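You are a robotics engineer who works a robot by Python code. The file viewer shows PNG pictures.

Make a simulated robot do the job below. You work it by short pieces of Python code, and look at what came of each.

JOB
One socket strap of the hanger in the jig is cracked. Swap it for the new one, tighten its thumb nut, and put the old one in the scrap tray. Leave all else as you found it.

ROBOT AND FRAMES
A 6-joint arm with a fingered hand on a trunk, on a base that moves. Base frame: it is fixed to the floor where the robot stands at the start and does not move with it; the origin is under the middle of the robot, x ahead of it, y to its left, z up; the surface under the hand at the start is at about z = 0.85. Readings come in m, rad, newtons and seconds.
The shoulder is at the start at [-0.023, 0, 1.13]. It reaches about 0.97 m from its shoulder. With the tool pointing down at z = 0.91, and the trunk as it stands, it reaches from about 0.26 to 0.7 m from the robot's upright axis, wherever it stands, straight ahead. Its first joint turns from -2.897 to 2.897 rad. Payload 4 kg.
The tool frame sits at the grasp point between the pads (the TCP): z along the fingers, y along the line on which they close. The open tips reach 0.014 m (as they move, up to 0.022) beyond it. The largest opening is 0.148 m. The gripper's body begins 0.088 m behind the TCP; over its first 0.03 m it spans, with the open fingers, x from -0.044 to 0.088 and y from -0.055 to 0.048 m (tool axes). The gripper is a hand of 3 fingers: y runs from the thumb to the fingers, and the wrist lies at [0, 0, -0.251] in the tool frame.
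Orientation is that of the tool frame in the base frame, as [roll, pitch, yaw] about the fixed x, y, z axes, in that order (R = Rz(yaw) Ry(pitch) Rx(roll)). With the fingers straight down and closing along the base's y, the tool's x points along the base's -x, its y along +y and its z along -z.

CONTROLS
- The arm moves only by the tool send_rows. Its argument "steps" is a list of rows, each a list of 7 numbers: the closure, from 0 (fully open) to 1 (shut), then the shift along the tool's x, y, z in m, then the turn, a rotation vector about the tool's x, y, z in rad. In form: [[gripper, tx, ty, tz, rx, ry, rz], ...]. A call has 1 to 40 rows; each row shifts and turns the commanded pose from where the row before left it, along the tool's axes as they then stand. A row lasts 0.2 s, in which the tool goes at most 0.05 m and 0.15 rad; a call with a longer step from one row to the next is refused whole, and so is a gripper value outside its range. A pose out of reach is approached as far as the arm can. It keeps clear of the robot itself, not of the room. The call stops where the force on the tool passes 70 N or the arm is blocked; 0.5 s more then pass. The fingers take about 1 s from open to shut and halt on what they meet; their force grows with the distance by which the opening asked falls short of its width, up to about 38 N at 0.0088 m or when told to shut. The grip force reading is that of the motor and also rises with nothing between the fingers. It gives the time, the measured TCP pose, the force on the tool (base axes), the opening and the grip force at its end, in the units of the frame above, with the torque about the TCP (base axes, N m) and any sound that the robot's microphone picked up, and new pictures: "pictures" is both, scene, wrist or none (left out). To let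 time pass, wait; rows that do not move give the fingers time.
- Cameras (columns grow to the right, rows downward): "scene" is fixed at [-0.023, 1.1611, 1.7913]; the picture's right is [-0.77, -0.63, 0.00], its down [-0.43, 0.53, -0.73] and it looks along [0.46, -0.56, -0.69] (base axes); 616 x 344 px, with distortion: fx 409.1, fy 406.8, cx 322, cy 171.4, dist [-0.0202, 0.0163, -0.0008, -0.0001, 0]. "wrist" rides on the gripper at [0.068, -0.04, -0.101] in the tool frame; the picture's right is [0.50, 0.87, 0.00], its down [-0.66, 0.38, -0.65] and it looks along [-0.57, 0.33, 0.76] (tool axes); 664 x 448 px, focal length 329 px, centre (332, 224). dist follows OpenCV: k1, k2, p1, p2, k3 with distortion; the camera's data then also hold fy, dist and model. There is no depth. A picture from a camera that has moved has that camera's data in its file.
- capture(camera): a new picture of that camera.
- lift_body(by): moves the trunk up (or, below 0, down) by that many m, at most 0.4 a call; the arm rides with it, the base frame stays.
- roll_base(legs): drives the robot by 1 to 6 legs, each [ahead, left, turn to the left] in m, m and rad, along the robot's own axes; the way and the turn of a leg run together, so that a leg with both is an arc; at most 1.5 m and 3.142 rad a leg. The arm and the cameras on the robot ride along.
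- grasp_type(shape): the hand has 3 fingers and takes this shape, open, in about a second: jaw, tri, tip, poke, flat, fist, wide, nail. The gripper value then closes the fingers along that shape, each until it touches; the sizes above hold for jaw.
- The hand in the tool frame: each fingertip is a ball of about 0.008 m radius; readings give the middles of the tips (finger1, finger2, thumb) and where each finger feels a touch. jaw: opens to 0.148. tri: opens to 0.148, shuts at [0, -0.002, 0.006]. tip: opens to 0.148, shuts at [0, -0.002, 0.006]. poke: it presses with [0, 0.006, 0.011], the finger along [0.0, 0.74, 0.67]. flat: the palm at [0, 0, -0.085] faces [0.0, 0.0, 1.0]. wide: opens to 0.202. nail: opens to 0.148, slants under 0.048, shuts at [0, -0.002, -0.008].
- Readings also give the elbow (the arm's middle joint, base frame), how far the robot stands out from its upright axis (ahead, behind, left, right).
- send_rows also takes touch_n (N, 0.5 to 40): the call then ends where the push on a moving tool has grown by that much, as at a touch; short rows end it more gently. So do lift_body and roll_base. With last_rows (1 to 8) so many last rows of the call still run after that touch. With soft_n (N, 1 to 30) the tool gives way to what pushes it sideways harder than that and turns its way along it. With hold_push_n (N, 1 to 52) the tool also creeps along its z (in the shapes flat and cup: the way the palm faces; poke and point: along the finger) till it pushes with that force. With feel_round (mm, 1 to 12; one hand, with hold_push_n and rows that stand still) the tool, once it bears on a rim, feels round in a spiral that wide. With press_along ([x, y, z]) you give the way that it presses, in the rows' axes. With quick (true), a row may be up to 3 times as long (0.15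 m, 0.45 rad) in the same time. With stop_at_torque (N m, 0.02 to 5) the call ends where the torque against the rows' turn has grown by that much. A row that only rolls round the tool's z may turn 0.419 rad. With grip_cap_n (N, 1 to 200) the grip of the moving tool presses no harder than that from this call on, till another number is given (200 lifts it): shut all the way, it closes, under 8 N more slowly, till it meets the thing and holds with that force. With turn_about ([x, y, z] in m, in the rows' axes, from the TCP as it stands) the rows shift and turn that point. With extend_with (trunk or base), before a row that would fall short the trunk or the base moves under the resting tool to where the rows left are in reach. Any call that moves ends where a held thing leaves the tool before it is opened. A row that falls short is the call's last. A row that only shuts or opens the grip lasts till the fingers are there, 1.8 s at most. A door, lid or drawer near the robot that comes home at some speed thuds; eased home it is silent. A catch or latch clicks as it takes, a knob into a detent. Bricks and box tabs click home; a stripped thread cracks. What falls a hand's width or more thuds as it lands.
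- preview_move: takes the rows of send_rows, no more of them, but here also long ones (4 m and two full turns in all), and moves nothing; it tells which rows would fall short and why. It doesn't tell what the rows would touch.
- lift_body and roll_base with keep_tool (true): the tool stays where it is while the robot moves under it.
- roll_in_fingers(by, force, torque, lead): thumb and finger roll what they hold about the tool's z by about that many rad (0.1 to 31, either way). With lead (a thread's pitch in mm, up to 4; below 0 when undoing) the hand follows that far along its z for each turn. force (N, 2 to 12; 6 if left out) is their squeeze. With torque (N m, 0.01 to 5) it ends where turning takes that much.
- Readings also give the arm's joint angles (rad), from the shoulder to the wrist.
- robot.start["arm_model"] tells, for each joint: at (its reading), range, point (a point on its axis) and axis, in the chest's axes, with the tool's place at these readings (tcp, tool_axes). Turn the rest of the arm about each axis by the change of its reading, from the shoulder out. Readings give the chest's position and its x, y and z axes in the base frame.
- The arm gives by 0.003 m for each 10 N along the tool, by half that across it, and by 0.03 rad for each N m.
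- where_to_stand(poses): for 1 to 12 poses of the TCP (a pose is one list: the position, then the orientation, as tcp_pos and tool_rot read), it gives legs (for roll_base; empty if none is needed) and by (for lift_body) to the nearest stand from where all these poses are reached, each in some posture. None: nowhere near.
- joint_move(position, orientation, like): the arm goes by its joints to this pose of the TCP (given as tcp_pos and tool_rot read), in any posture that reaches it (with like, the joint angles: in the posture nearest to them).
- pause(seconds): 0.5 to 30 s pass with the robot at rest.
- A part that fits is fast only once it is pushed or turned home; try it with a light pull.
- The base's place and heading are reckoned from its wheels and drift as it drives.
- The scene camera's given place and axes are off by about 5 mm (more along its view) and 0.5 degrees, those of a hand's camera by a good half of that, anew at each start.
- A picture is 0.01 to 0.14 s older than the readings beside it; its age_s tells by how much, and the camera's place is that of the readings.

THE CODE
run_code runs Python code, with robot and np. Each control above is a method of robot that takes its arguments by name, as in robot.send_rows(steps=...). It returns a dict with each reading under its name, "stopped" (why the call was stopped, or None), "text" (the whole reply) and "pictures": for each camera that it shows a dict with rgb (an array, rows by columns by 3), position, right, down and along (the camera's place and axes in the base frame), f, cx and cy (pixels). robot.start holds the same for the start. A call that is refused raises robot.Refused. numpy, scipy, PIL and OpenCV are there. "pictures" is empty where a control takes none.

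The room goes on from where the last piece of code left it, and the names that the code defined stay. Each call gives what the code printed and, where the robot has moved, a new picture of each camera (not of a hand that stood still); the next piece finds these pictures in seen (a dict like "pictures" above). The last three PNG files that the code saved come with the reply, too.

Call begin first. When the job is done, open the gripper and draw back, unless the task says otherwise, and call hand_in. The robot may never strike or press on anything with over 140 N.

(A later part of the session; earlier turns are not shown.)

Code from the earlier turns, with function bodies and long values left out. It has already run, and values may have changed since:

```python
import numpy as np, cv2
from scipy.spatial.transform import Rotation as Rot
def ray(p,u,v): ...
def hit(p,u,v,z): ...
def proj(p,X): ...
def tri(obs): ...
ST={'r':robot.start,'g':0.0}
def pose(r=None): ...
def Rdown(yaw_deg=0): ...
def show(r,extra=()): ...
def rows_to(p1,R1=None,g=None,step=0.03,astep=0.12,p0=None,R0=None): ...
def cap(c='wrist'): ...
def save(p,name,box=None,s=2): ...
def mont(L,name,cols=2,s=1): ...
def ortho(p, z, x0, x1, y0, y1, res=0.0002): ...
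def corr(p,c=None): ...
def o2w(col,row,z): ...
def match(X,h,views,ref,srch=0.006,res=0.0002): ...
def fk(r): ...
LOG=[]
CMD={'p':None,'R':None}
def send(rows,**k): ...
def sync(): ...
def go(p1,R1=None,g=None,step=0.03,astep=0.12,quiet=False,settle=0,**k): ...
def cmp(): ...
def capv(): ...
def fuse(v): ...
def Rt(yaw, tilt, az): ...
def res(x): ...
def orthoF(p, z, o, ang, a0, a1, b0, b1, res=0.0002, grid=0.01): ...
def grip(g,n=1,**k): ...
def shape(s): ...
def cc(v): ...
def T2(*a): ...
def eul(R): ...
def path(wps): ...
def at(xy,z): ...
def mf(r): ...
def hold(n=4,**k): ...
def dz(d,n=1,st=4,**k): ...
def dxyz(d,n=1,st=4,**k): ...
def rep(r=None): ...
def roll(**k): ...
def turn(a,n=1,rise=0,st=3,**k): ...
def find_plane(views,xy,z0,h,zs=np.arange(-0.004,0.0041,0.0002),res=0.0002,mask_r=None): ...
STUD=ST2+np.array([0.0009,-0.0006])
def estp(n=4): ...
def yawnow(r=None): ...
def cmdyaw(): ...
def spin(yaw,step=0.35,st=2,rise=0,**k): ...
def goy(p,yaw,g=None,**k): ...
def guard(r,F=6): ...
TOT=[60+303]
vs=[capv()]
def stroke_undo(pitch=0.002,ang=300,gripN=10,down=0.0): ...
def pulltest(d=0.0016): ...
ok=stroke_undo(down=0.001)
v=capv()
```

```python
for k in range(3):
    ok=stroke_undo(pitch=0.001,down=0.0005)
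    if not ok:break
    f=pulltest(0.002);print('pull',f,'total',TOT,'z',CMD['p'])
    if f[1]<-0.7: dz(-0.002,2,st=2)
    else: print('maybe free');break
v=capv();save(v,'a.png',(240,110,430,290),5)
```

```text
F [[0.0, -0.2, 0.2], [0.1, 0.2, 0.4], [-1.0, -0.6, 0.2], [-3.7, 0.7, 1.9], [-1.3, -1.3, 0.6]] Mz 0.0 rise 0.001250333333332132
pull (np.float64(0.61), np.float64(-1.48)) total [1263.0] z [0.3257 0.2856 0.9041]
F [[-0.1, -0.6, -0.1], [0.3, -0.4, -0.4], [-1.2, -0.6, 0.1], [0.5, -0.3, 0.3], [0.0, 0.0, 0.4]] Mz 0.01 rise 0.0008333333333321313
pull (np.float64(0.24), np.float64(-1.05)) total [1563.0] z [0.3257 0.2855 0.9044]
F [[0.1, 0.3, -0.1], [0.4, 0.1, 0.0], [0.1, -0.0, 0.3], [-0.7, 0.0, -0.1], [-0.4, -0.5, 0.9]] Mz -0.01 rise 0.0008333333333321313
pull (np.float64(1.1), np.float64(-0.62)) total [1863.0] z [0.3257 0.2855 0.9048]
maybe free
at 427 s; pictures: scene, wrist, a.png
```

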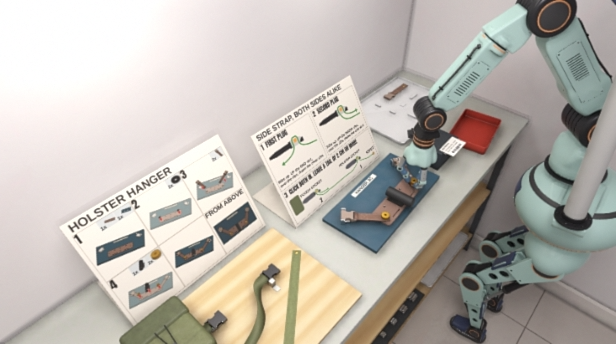

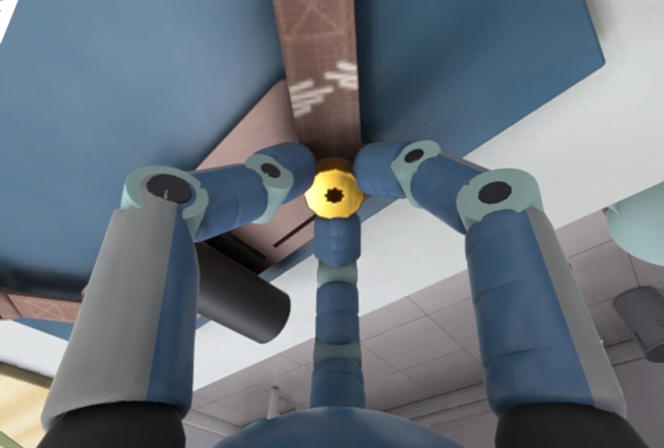

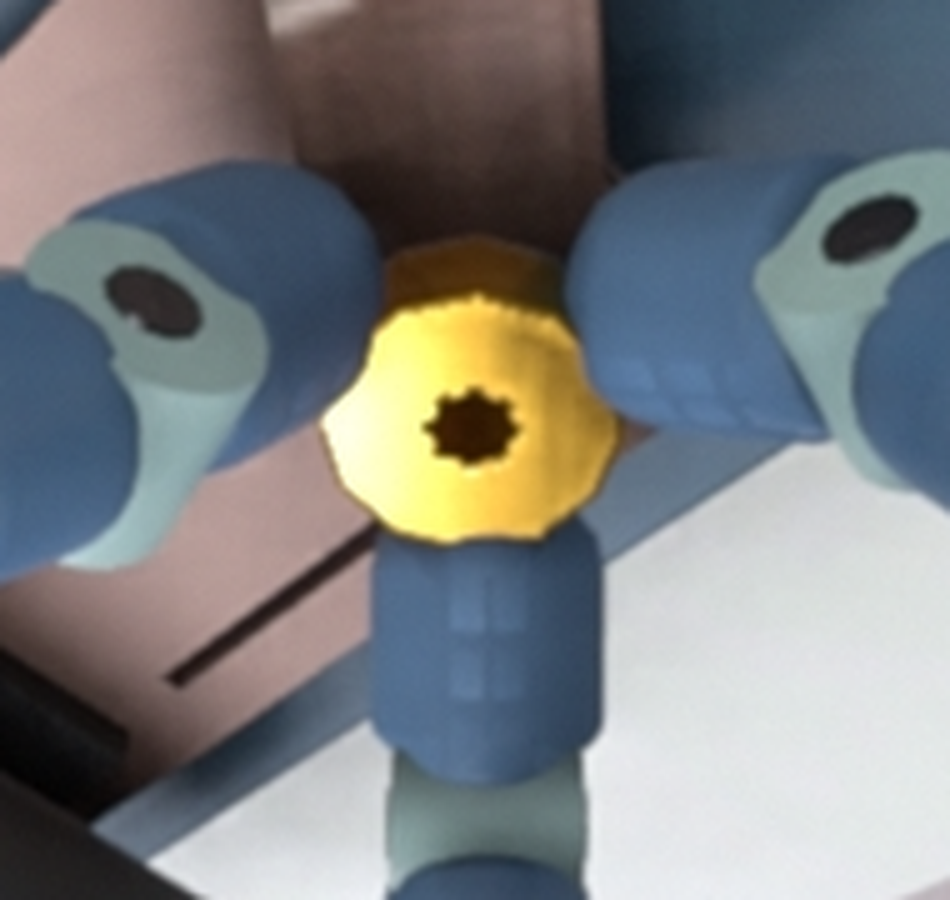

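```python
vs=[v]
for i in range(2):
    r=dz(0.001,st=14);rep();vs.append(capv())
mont([x['rgb'][0:300,200:480] for x in vs],'a.png',3,2)
```

```text
None tcp [0.3249, 0.2851, 0.9028] fk [0.3251 0.2857 0.904 ] cmd [0.3257 0.2855 0.9058] F [-1.78  0.22 -0.37] M [0.01, 0.04, 0.03] gap 0.0203 10.3 touch [[0.0102, 0.0056, 0.0056], [-0.0114, 0.0054, 0.005], [-0.0004, -0.0119, 0.0051]] []
None tcp [0.3259, 0.2857, 0.905] fk [0.3252 0.2861 0.9052] cmd [0.3257 0.2855 0.9068] F [-0.01  0.   -0.32] M [-0.01, -0.01, -0.01] gap 0.0203 9.9 touch [[0.01, 0.0051, 0.0045], [-0.0102, 0.0047, 0.0046], [-0.0004, -0.0121, 0.0058]] []
at 433 s; pictures: scene, wrist, a.png
```

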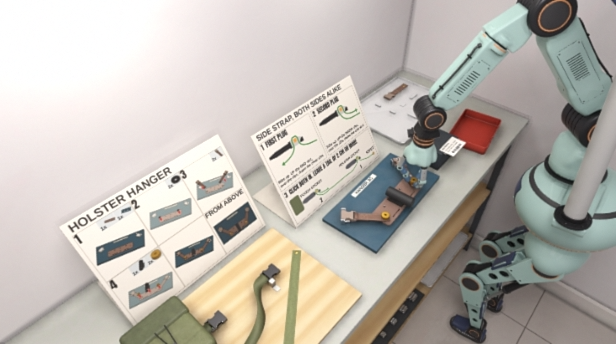

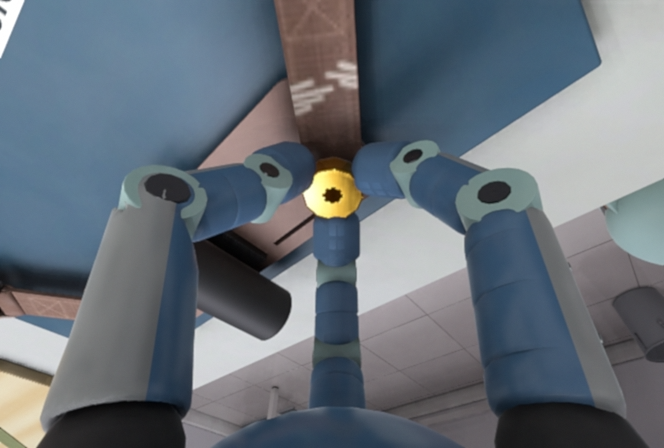

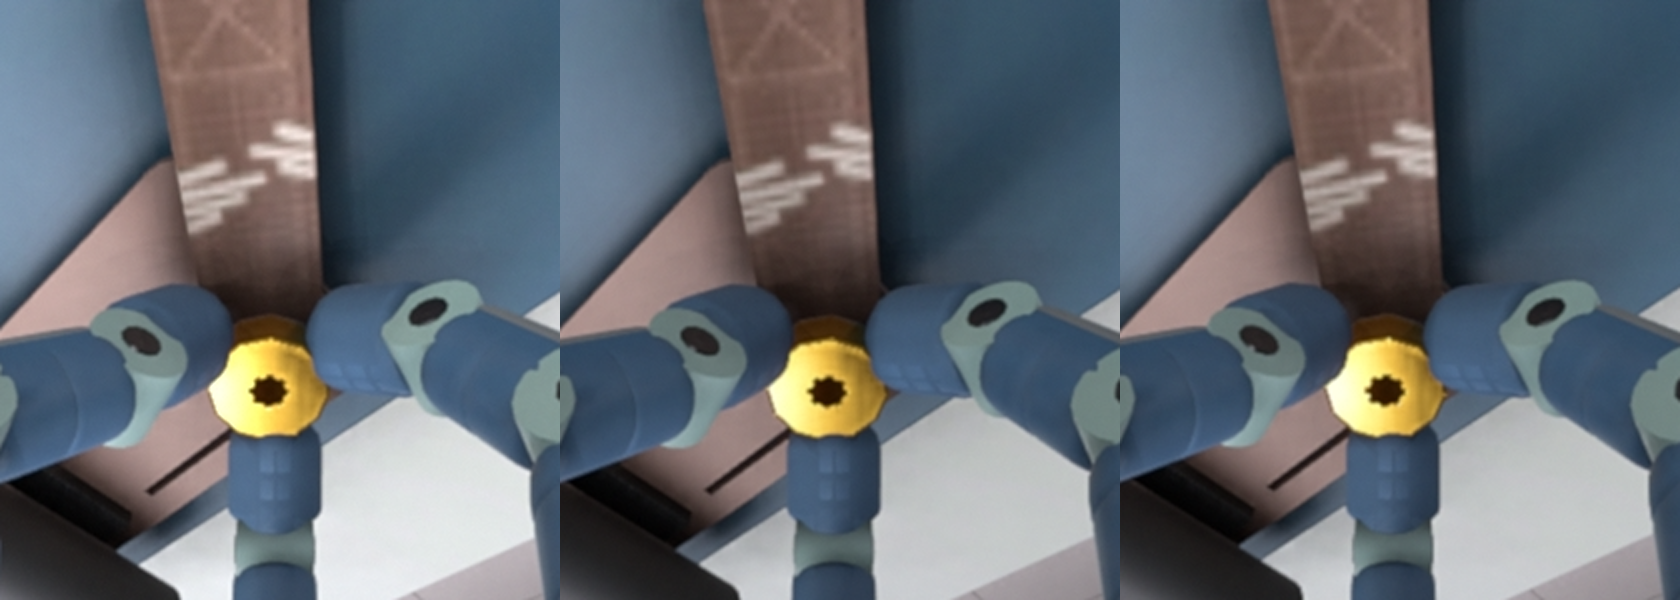

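```python
ZFREE=0.9028
r=dz(0.008,4,st=6);rep()
r=dz(0.02,4,st=3);rep()
NP=np.array([0.405,0.325])
spin(-30,step=0.3)
go(at(NP,0.93),Rdown(-30),step=0.015,settle=2);v=capv()
go(at(NP,0.888),Rdown(-30),step=0.008,settle=3,quiet=True);rep()
for i in range(12):
    r=dz(-0.0008,st=4)
    if mf(r)[2]>0.8 or r['stopped']:break
rep()
save(v,'a.png')
```

```text
None tcp [0.3261, 0.2853, 0.9136] fk [0.3257 0.2854 0.9141] cmd [0.3257 0.2855 0.9148] F [ 0.14 -0.15 -0.37] M [0.0, 0.02, 0.01] gap 0.0203 10.2 touch [[0.01, 0.0041, 0.0048], [-0.0101, 0.0045, 0.0052], [0.0001, -0.012, 0.0048]] []
None tcp [0.3248, 0.2842, 0.9323] fk [0.3243 0.2843 0.9335] cmd [0.3257 0.2855 0.9348] F [ 0.03 -0.44 -0.37] M [0.0, 0.0, 0.02] gap 0.0202 9.7 touch [[0.0104, 0.0049, 0.0053], [-0.0108, 0.0045, 0.0044], [-0.0009, -0.0121, 0.0042]] []
{'time': 441.2, 'stopped': None, 'tcp_pos': [0.407, 0.3258, 0.9282], 'tool_rot': [-3.141, 0.0, 2.62], 'wrist_force': [-0.1, -0.3, 0.4], 'moment': [-0.01, 0.01, -0.05], 'finger_gap': 0.0202, 'grasp_force': 9.8}
None tcp [0.4053, 0.325, 0.8858] fk [0.4047 0.3247 0.8859] cmd [0.4067 0.326  0.888 ] F [ 0.25 -0.16 -0.31] M [0.01, 0.02, 0.02] gap 0.0201 10.2 touch [[0.0102, 0.0043, 0.0058], [-0.0095, 0.0044, 0.0051], [-0.0001, -0.0128, 0.0055]] []
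None tcp [0.4059, 0.3262, 0.8797] fk [0.4058 0.3259 0.8815] cmd [0.4067 0.326  0.8816] F [-0.58  0.17  2.08] M [0.0, 0.05, 0.01] gap 0.0204 9.9 touch [[0.0096, 0.0051, 0.0059], [-0.0115, 0.0048, 0.0047], [0.0002, -0.013, 0.0069]] []
at 452 s; pictures: scene, wrist, a.png
```

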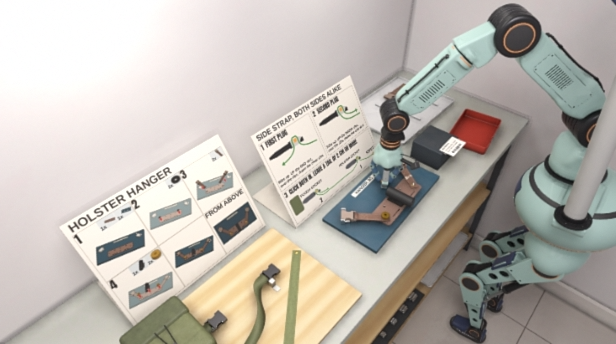

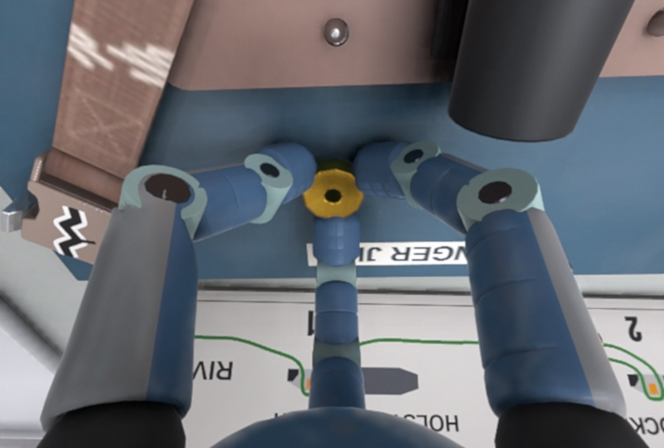

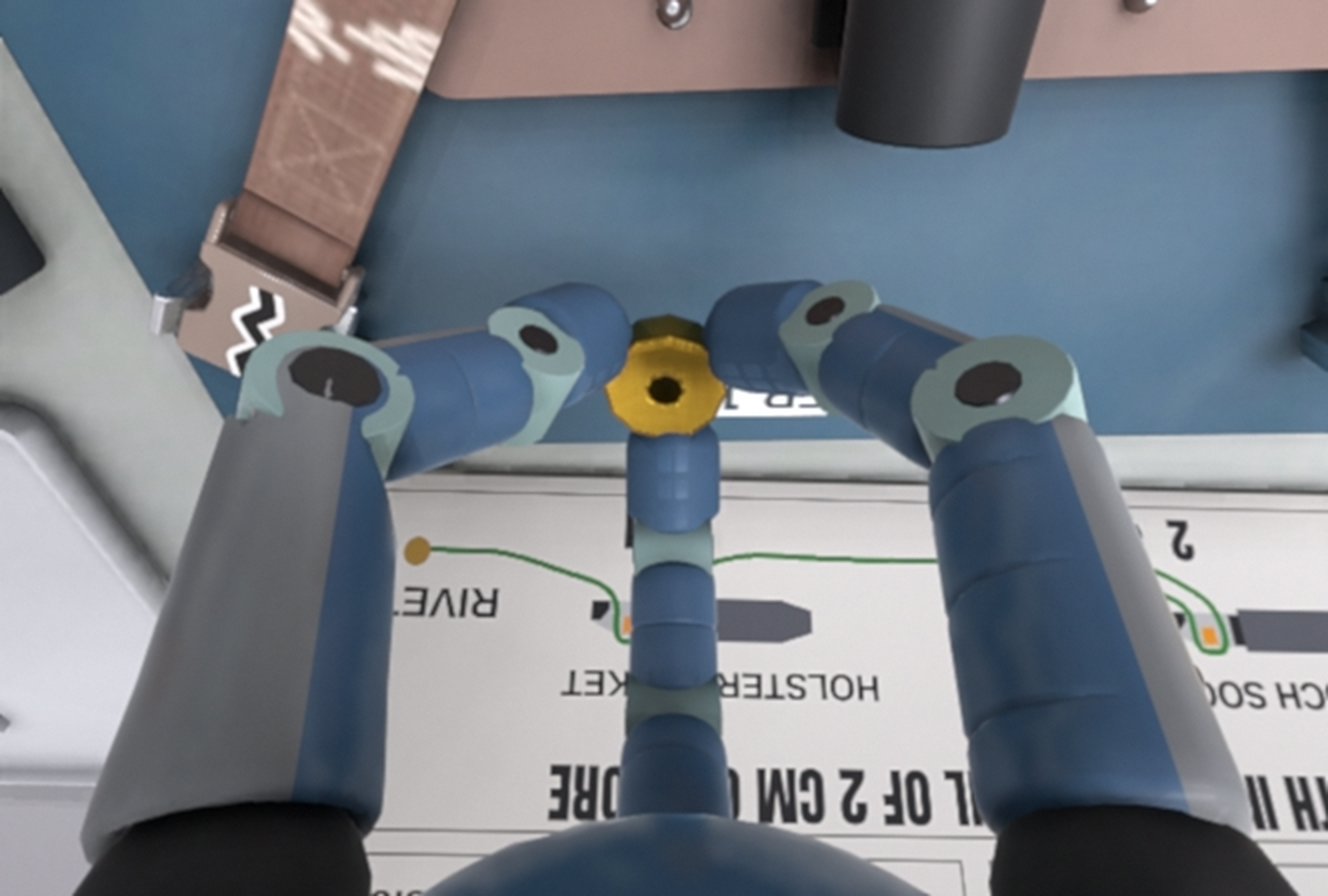

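```python
hold(3,grip_cap_n=2)
grip(0.84,3);grip(0.78,3);rep()
dz(0.03,5,st=1)
X=[]
for (x,y,z,yaw) in [(0.36,0.27,0.95,-30),(0.34,0.275,0.94,-110),(0.345,0.27,0.94,-185),(0.36,0.25,0.93,-33),(0.35,0.27,0.94,50)]:
    goy(at((x,y),z),yaw,g=0.3,astep=0.14,settle=3,quiet=True);cmp();X.append(capv())
XC=[cc(x) for x in X]
mont([x['rgb'] for x in X],'b.png',2,1)
mont([orthoF(x,0.8835,STUD,-33,-0.02,0.135,-0.03,0.03) for x in XC],'a.png',2,1)
```

```text
None tcp [0.406, 0.326, 0.8793] fk [0.4058 0.3259 0.8803] cmd [0.4067 0.326  0.8816] F [0.31 0.12 2.33] M [-0.02, 0.01, -0.01] gap 0.0343 2.0 touch [None, None, [0.0017, -0.0251, 0.0135]] []
meas-cmd [ -0.3   2.2 -25.4] [ 2.6127 -2.661   1.0079]  fk-cmd [ -0.5375   1.4726 -24.6237] [ 0.7741 -1.7312  0.5229]
meas-cmd [ -0.5   1.5 -24.6] [-2.5079 -3.9753  1.2718]  fk-cmd [ -0.0881   1.2225 -24.9523] [-0.2184 -2.9205  1.1415]
meas-cmd [  2.    1.4 -25.4] [-0.3293  3.0402  0.2674]  fk-cmd [  0.3911   1.7149 -24.8323] [ 0.5429  1.2289 -1.3859]
meas-cmd [ -0.3   0.4 -24.1] [ 5.782  -1.3589  3.3604]  fk-cmd [ -0.8782   0.2723 -23.7805] [ 5.173  -3.3312  2.8946]
meas-cmd [  0.2   1.9 -23.4] [-0.1264 -3.272   4.9254]  fk-cmd [ -1.6041   1.3673 -22.872 ] [ 1.002  -3.3551  6.0311]
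at 470 s; pictures: scene, wrist, b.png, a.png
```

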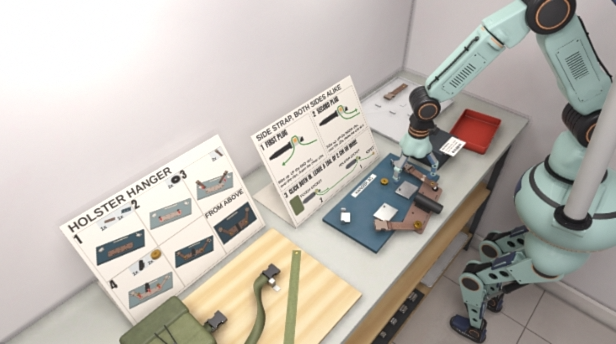

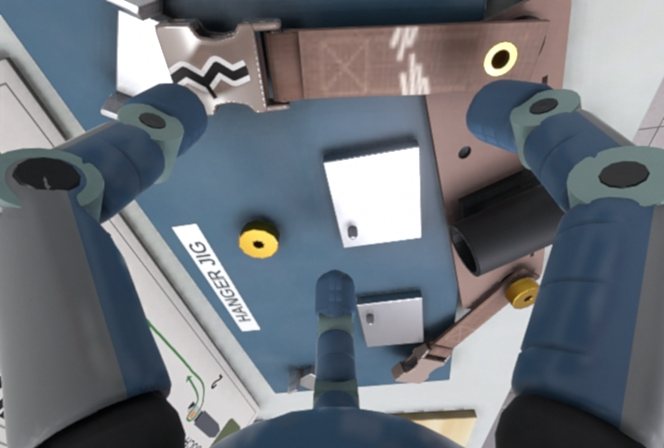

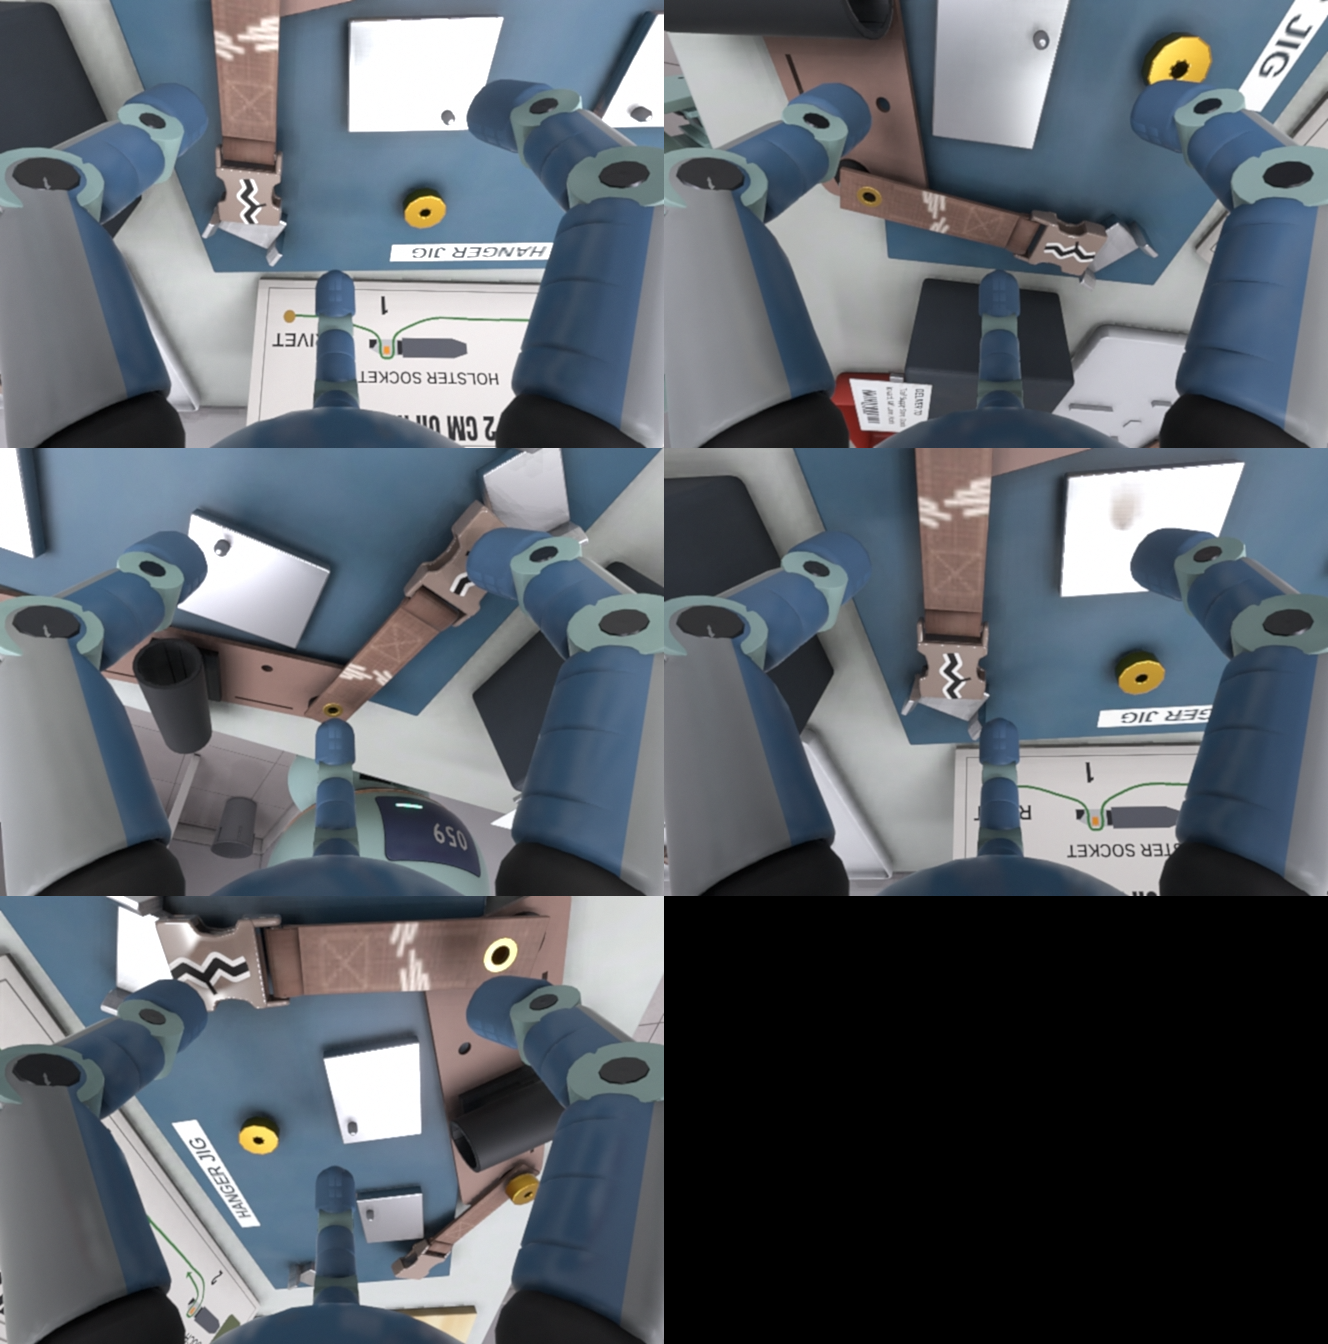

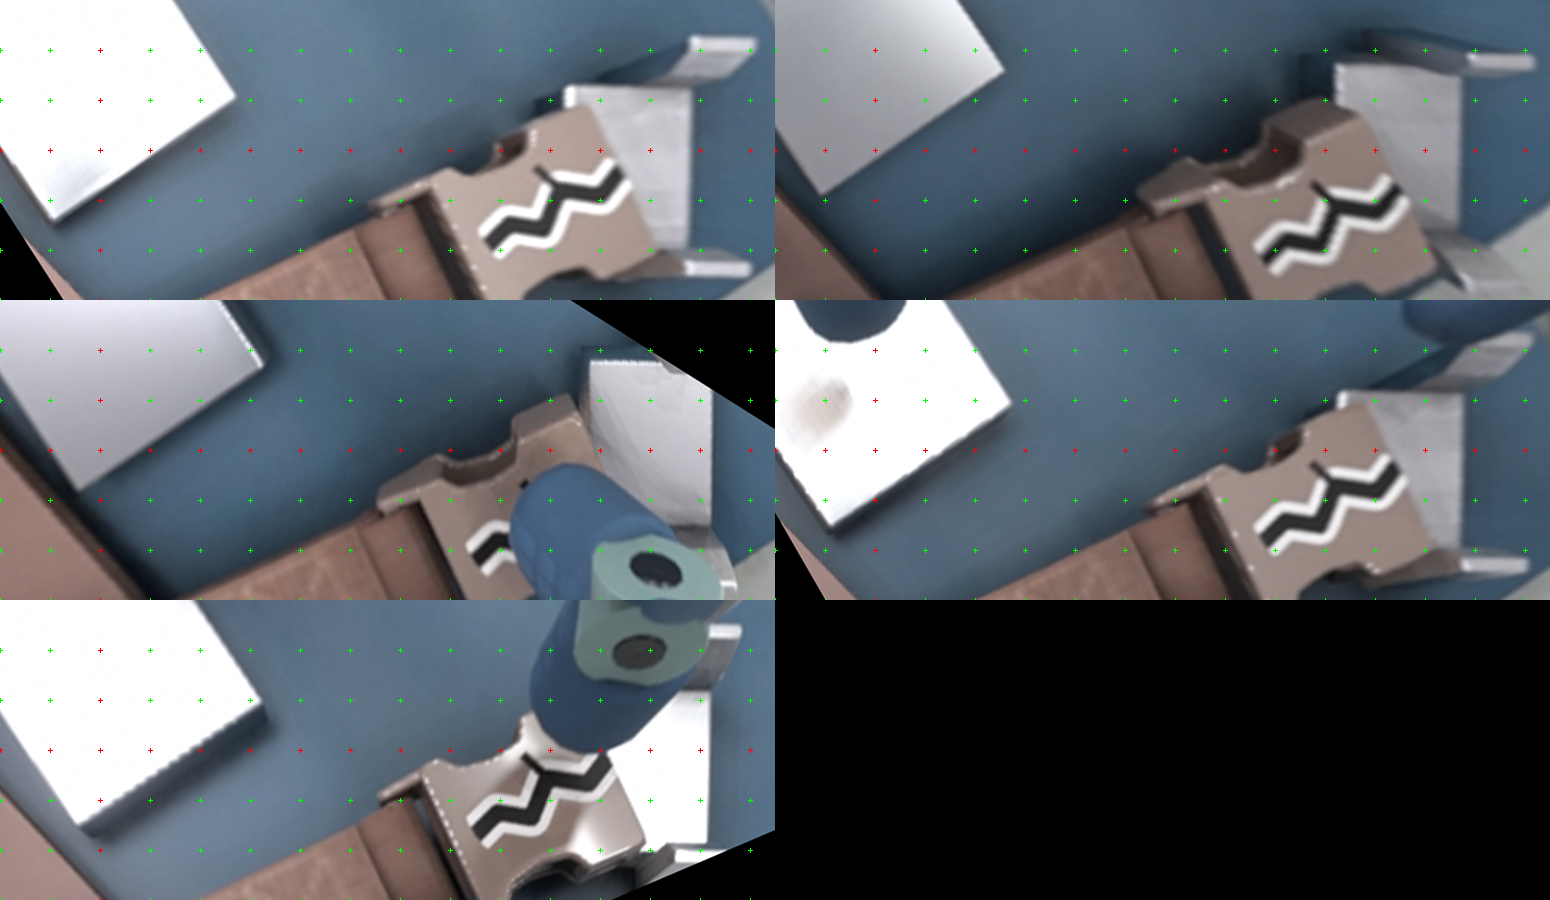

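```python
for r,p,R in LOG[-14:]:
    print(r['time'],r['stopped'],r['tcp_pos'],p,r['wrist_force'],r['finger_gap'],r.get('touch'),{k:r[k] for k in r if k not in robot.start and k not in('touch','mean force') and 'allow' not in k})
save(seen['scene'],'a.png',(300,130,480,270),7)
```

```text
449.7 None [0.4045, 0.3267, 0.8822] [0.4067 0.326  0.8832] [0.4, -0.1, 0.2] 0.0208 [[0.01, 0.004, 0.0043], [-0.011, 0.0044, 0.0046], [-0.0001, -0.0117, 0.0055]] {}
451.2 None [0.4052, 0.3287, 0.8814] [0.4067 0.326  0.8824] [0.2, 0.2, 0.0] 0.0203 [[0.0103, 0.0045, 0.0062], [-0.0091, 0.0051, 0.0053], [-0.0001, -0.0129, 0.0061]] {}
452.4 None [0.4059, 0.3262, 0.8797] [0.4067 0.326  0.8816] [-0.2, 0.8, 0.1] 0.0204 [[0.0096, 0.0051, 0.0059], [-0.0115, 0.0048, 0.0047], [0.0002, -0.013, 0.0069]] {}
453.3 None [0.4062, 0.3262, 0.8802] [0.4067 0.326  0.8816] [-0.1, -0.4, 2.2] 0.02 [[0.0108, 0.0046, 0.0085], [-0.0109, 0.0038, 0.0065], [0.0003, -0.0156, 0.0092]] {}
454.4 None [0.4061, 0.3262, 0.8799] [0.4067 0.326  0.8816] [0.9, 0.3, 2.8] 0.0241 [[0.0145, 0.0063, 0.0145], [-0.015, 0.0052, 0.0103], [-0.0001, -0.019, 0.0135]] {}
455.6 None [0.406, 0.326, 0.8793] [0.4067 0.326  0.8816] [-0.1, 0.3, -0.2] 0.0343 [None, None, [0.0017, -0.0251, 0.0135]] {}
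456.5 stopped in row 3: the held thing left the tool; the commanded pose is now the measured one [0.4071, 0.3263, 0.8855] [0.4067 0.326  0.9116] [0.3, 0.0, 0.0] 0.033 None {'stopped in row 3': 'the held thing left the tool; the commanded pose is now the measured one'}
457.8 None [0.4073, 0.326, 0.8857] [0.4067 0.326  0.9116] [1.8, 0.3, -0.5] 0.1036 [[0.0661, 0.03, -0.0156], None, None] {}
459.2 None [0.3614, 0.2732, 0.9246] [0.3617 0.271  0.95  ] [-0.6, -0.6, 0.9] 0.1046 None {}
461.9 None [0.3412, 0.2775, 0.9154] [0.3417 0.276  0.94  ] [-0.3, 0.0, -0.5] 0.1046 None {}
464.6 None [0.3487, 0.2724, 0.9146] [0.3467 0.271  0.94  ] [0.3, 1.0, 0.4] 0.1046 None {}
466.7 None [0.3478, 0.2719, 0.9143] [0.3467 0.271  0.94  ] [-0.2, -0.8, -1.0] 0.1046 None {}
467.5 None [0.3614, 0.2514, 0.9059] [0.3617 0.251  0.93  ] [-0.3, -0.2, 0.0] 0.1046 None {}
470.4 None [0.3519, 0.2729, 0.9166] [0.3517 0.271  0.94  ] [-0.8, -0.5, -0.3] 0.1046 None {}
at 470 s; pictures: a.png
```

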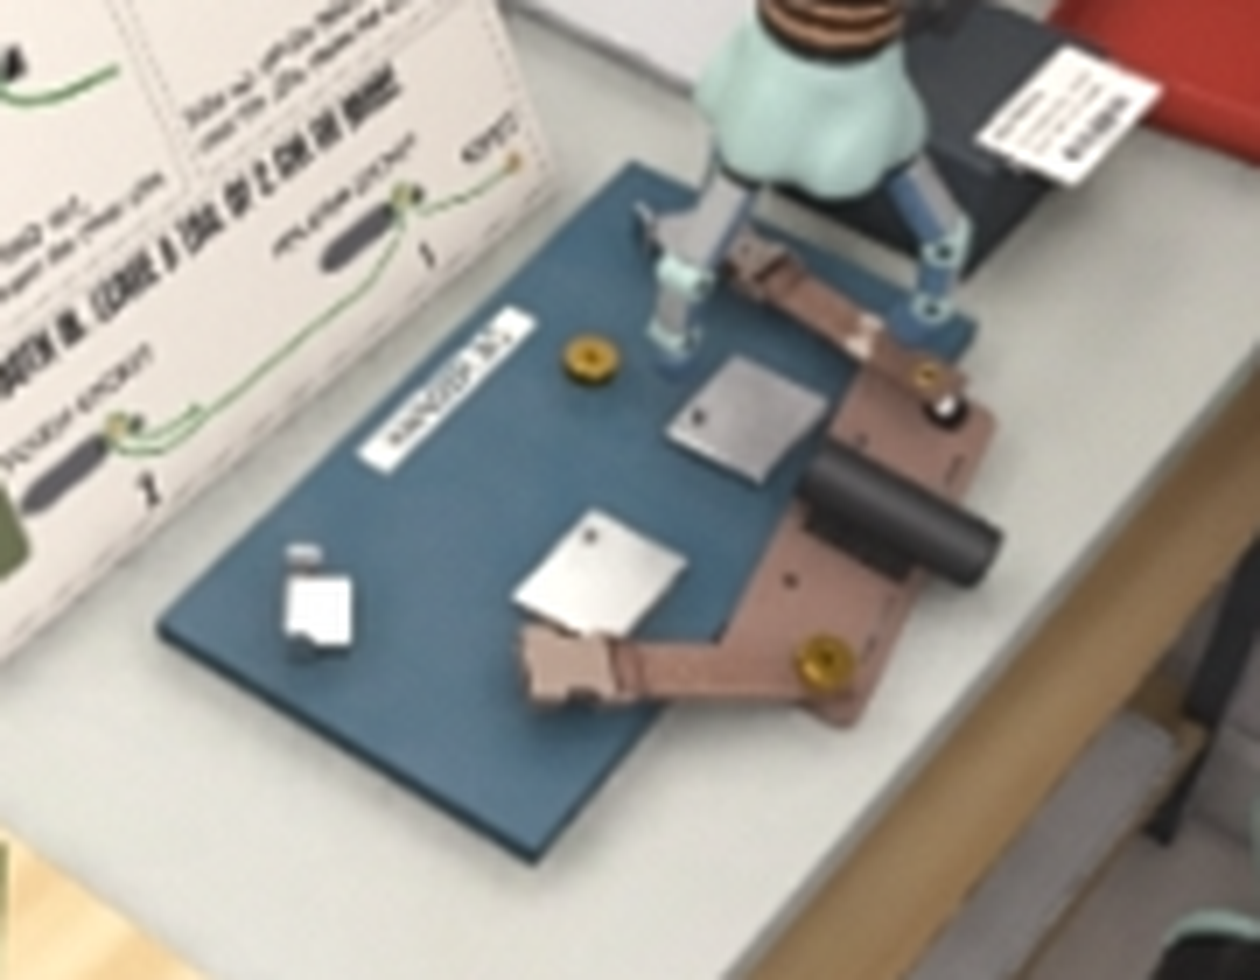

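```python
class Halt(Exception): pass
def send(rows,ok=False,**k):
    r=robot.send_rows(steps=rows,**k);ST['r']=r;ST['g']=rows[-1][0]
    p,R=CMD['p'].copy(),CMD['R'].copy()
    for w in rows:
        p=p+R@np.array(w[1:4]);R=R@Rot.from_rotvec(w[4:7]).as_matrix()
    CMD['p'],CMD['R']=p,R
    if r['stopped']:
        sync();LOG.append((r,CMD['p'],CMD['R']))
        if not ok: raise Halt(r['text'])
        return r
    LOG.append((r,CMD['p'],CMD['R']))
    pm,Rm=pose()
    if 'hold_push_n' not in k and 'soft_n' not in k and (np.linalg.norm(pm-p)>0.009 or Rot.from_matrix(Rm.T@R).magnitude()>0.08):
        raise Halt('off command %s\n'%(pm-p)+r['text'])
    return r
sync();OFF=np.zeros(3)
dz(0.06,4,st=2);rep()
X=[]
for (x,y,z,yaw) in [(0.30,0.30,0.99,50),(0.26,0.33,0.99,0),(0.27,0.42,0.99,-50),(0.30,0.44,0.99,-110),(0.33,0.38,0.99,-170),(0.32,0.29,0.97,-170)]:
    goy(at((x,y),z),yaw,g=0.0,astep=0.14,settle=3,quiet=True);cmp();X.append(capv())
XC=[cc(x) for x in X]
mont([x['rgb'] for x in X],'b.png',2,1)
```

```text
None tcp [0.3514, 0.2723, 0.9734] fk [0.3513 0.2723 0.9738] cmd [0.3517 0.2729 0.9766] F [-0.29 -0.43  0.12] M [0.0, -0.01, -0.01] gap 0.1046 0.1 touch None []
meas-cmd [ 0.6 -1.9 -1.7] [-0.0905  6.0897 -7.0811]  fk-cmd [ 0.9802 -1.9033 -0.9165] [-0.0916  3.4666 -4.8372]
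meas-cmd [-0.5  0.1 -2.7] [ 5.598   2.9899 -3.601 ]  fk-cmd [-0.3625 -0.106  -1.944 ] [ 3.2379  3.1486 -2.8919]
meas-cmd [-1.6 -1.4 -2.7] [-2.5557 -0.0695  3.0704]  fk-cmd [-1.5856 -2.6591 -1.9114] [-4.2607  0.7815  0.4399]
meas-cmd [ 0.5 -1.2 -2.7] [-3.1225  6.0285 -1.742 ]  fk-cmd [ 0.4826 -0.4987 -0.6109] [-2.314   3.7556 -1.3423]
meas-cmd [ 1.8  1.7 -2.1] [0.8666 4.2173 3.4639]  fk-cmd [ 1.5847  1.0985 -1.3358] [2.748  3.4298 2.3092]
meas-cmd [-1.9 -2.  -2.2] [ 2.0417  3.399  -5.5368]  fk-cmd [-1.8283 -1.4407 -0.4952] [ 2.0458  2.8194 -5.0626]
at 484 s; pictures: scene, wrist, b.png
```

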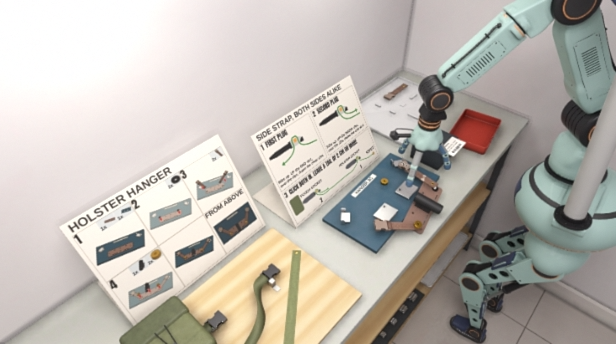

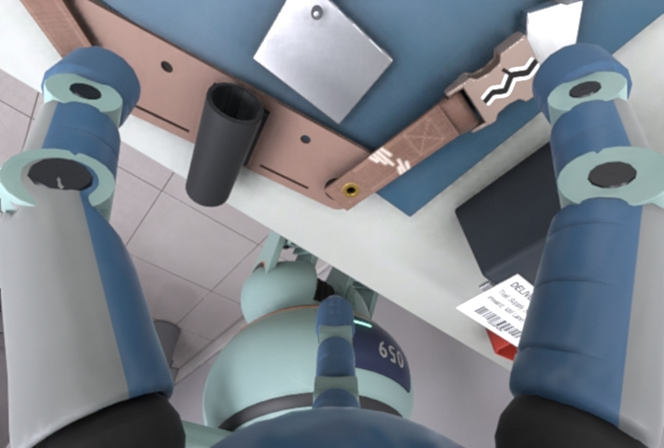

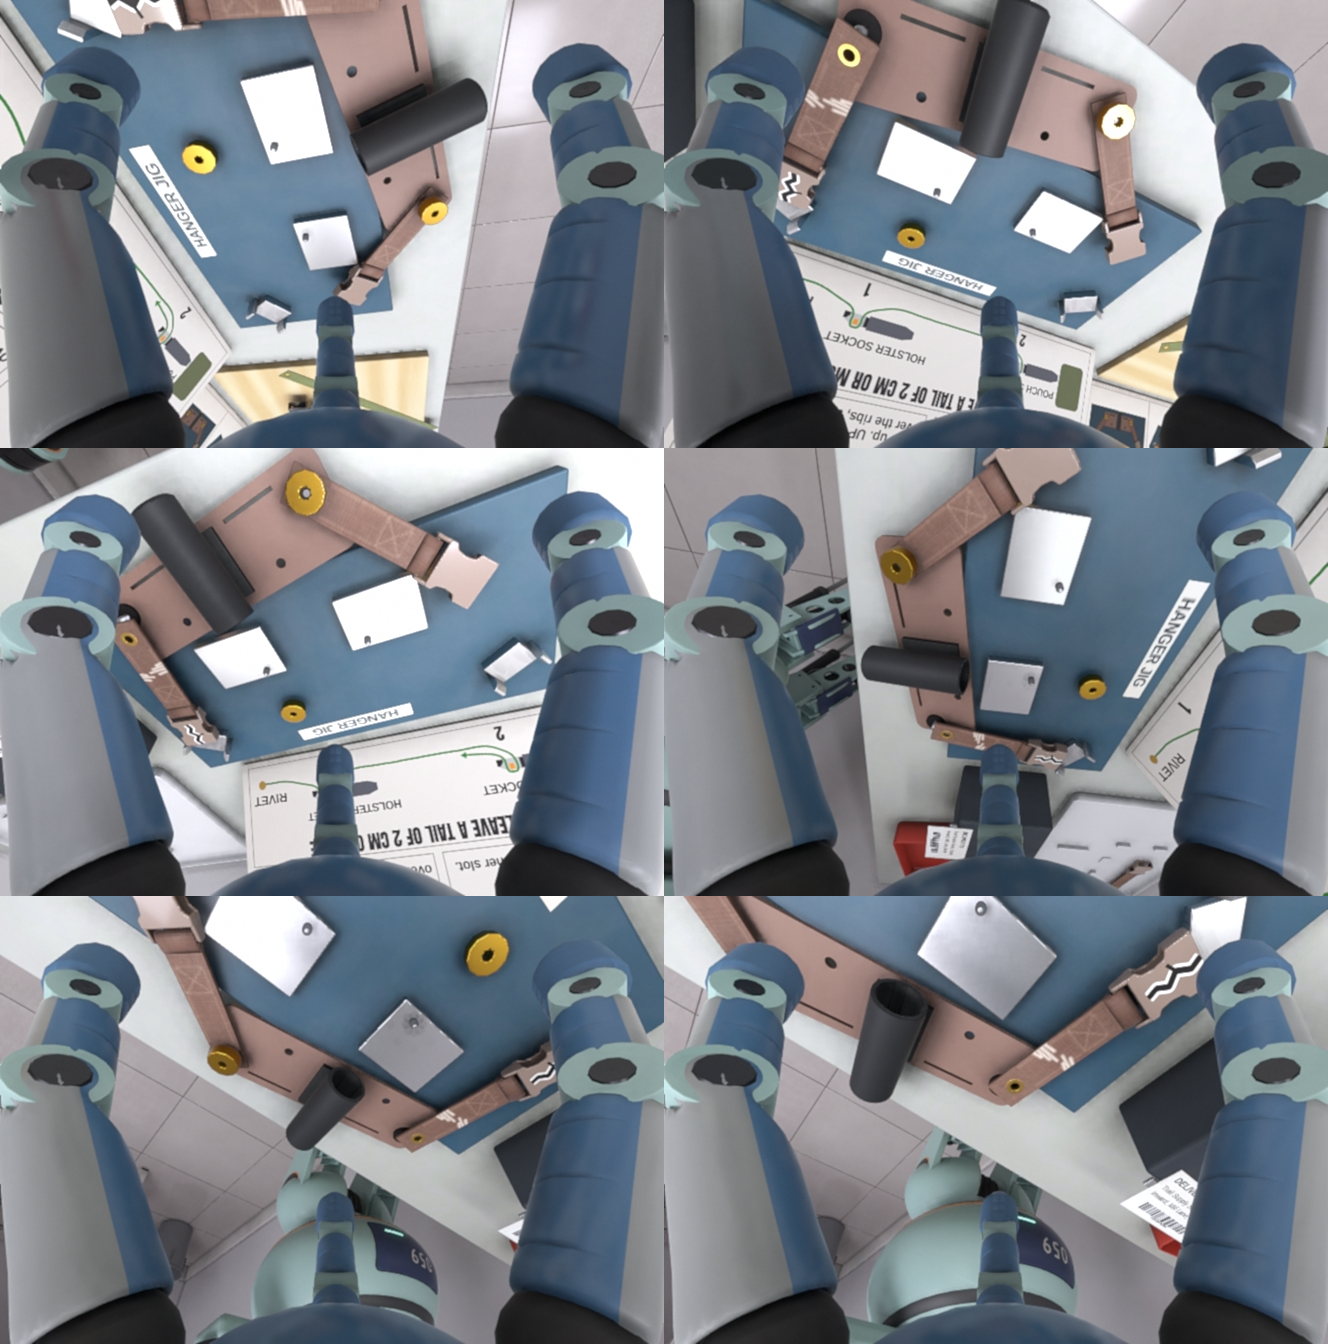

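```python
def T3(C,*a): return tri([(C[i],u,v) for i,u,v in a])
print('eyelet',T3(XC,(1,848-664,55),(2,128,639-448),(3,946-664,735-448),(4,418,1138-896),(5,1014-664,1086-896)))
print('holeR',T3(XC,(0,351,71),(1,921-664,97),(2,186,621-448),(4,386,1101-896),(5,969-664,1035-896)))
print('holeL',T3(XC,(0,387,180),(1,1044-664,135),(2,280,563-448),(3,947-664,612-448),(4,289,1052-896),(5,830-664,962-896)))
print('nutL',T3(XC,(0,434,213),(1,1118-664,121),(2,305,493-448),(3,897-664,567-448),(4,222,1062-896)))
print('nut',T3(XC,(0,198,159),(1,910-664,238),(2,293,713-448),(3,1092-664,689-448),(4,487,955-896)))
print('pinR',T3(XC,(0,274,147),(1,937-664,193),(2,266,670-448),(3,1031-664,681-448),(4,414,1023-896),(5,980-664,909-896)))
print('pinL',T3(XC,(0,305,238),(2,367,641-448),(3,1058-664,587-448),(4,307,930-896)))
save(X[1],'a.png',(60,0,520,290),3.4)
save(X[5],'b.png',(150,0,600,230),3.4)
save(X[2],'c.png',(100,0,520,320),3.4)
```

```text
eyelet (array([0.2811, 0.2424, 0.8816]), [0.00049, 0.00039, 0.00076, 0.00083, 0.00076])
holeR (array([0.2873, 0.2877, 0.8712]), [0.00021, 0.0003, 0.00015, 0.00073, 0.0002])
holeL (array([0.2709, 0.376 , 0.8676]), [0.00048, 0.00069, 0.00055, 0.00026, 0.00057, 0.00033])
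nutL (array([0.2352, 0.4109, 0.8757]), [0.00064, 0.00084, 0.00046, 0.00064, 0.00089])
nut (array([0.4061, 0.3251, 0.8777]), [0.00036, 0.00052, 0.00039, 0.00032, 0.00018])
pinR (array([0.349, 0.326, 0.878]), [0.00047, 0.00032, 0.00062, 0.00057, 0.00104, 0.00047])
pinL (array([0.3475, 0.4159, 0.8791]), [0.00023, 0.00049, 0.00107, 0.00064])
at 484 s; pictures: a.png, b.png, c.png
```

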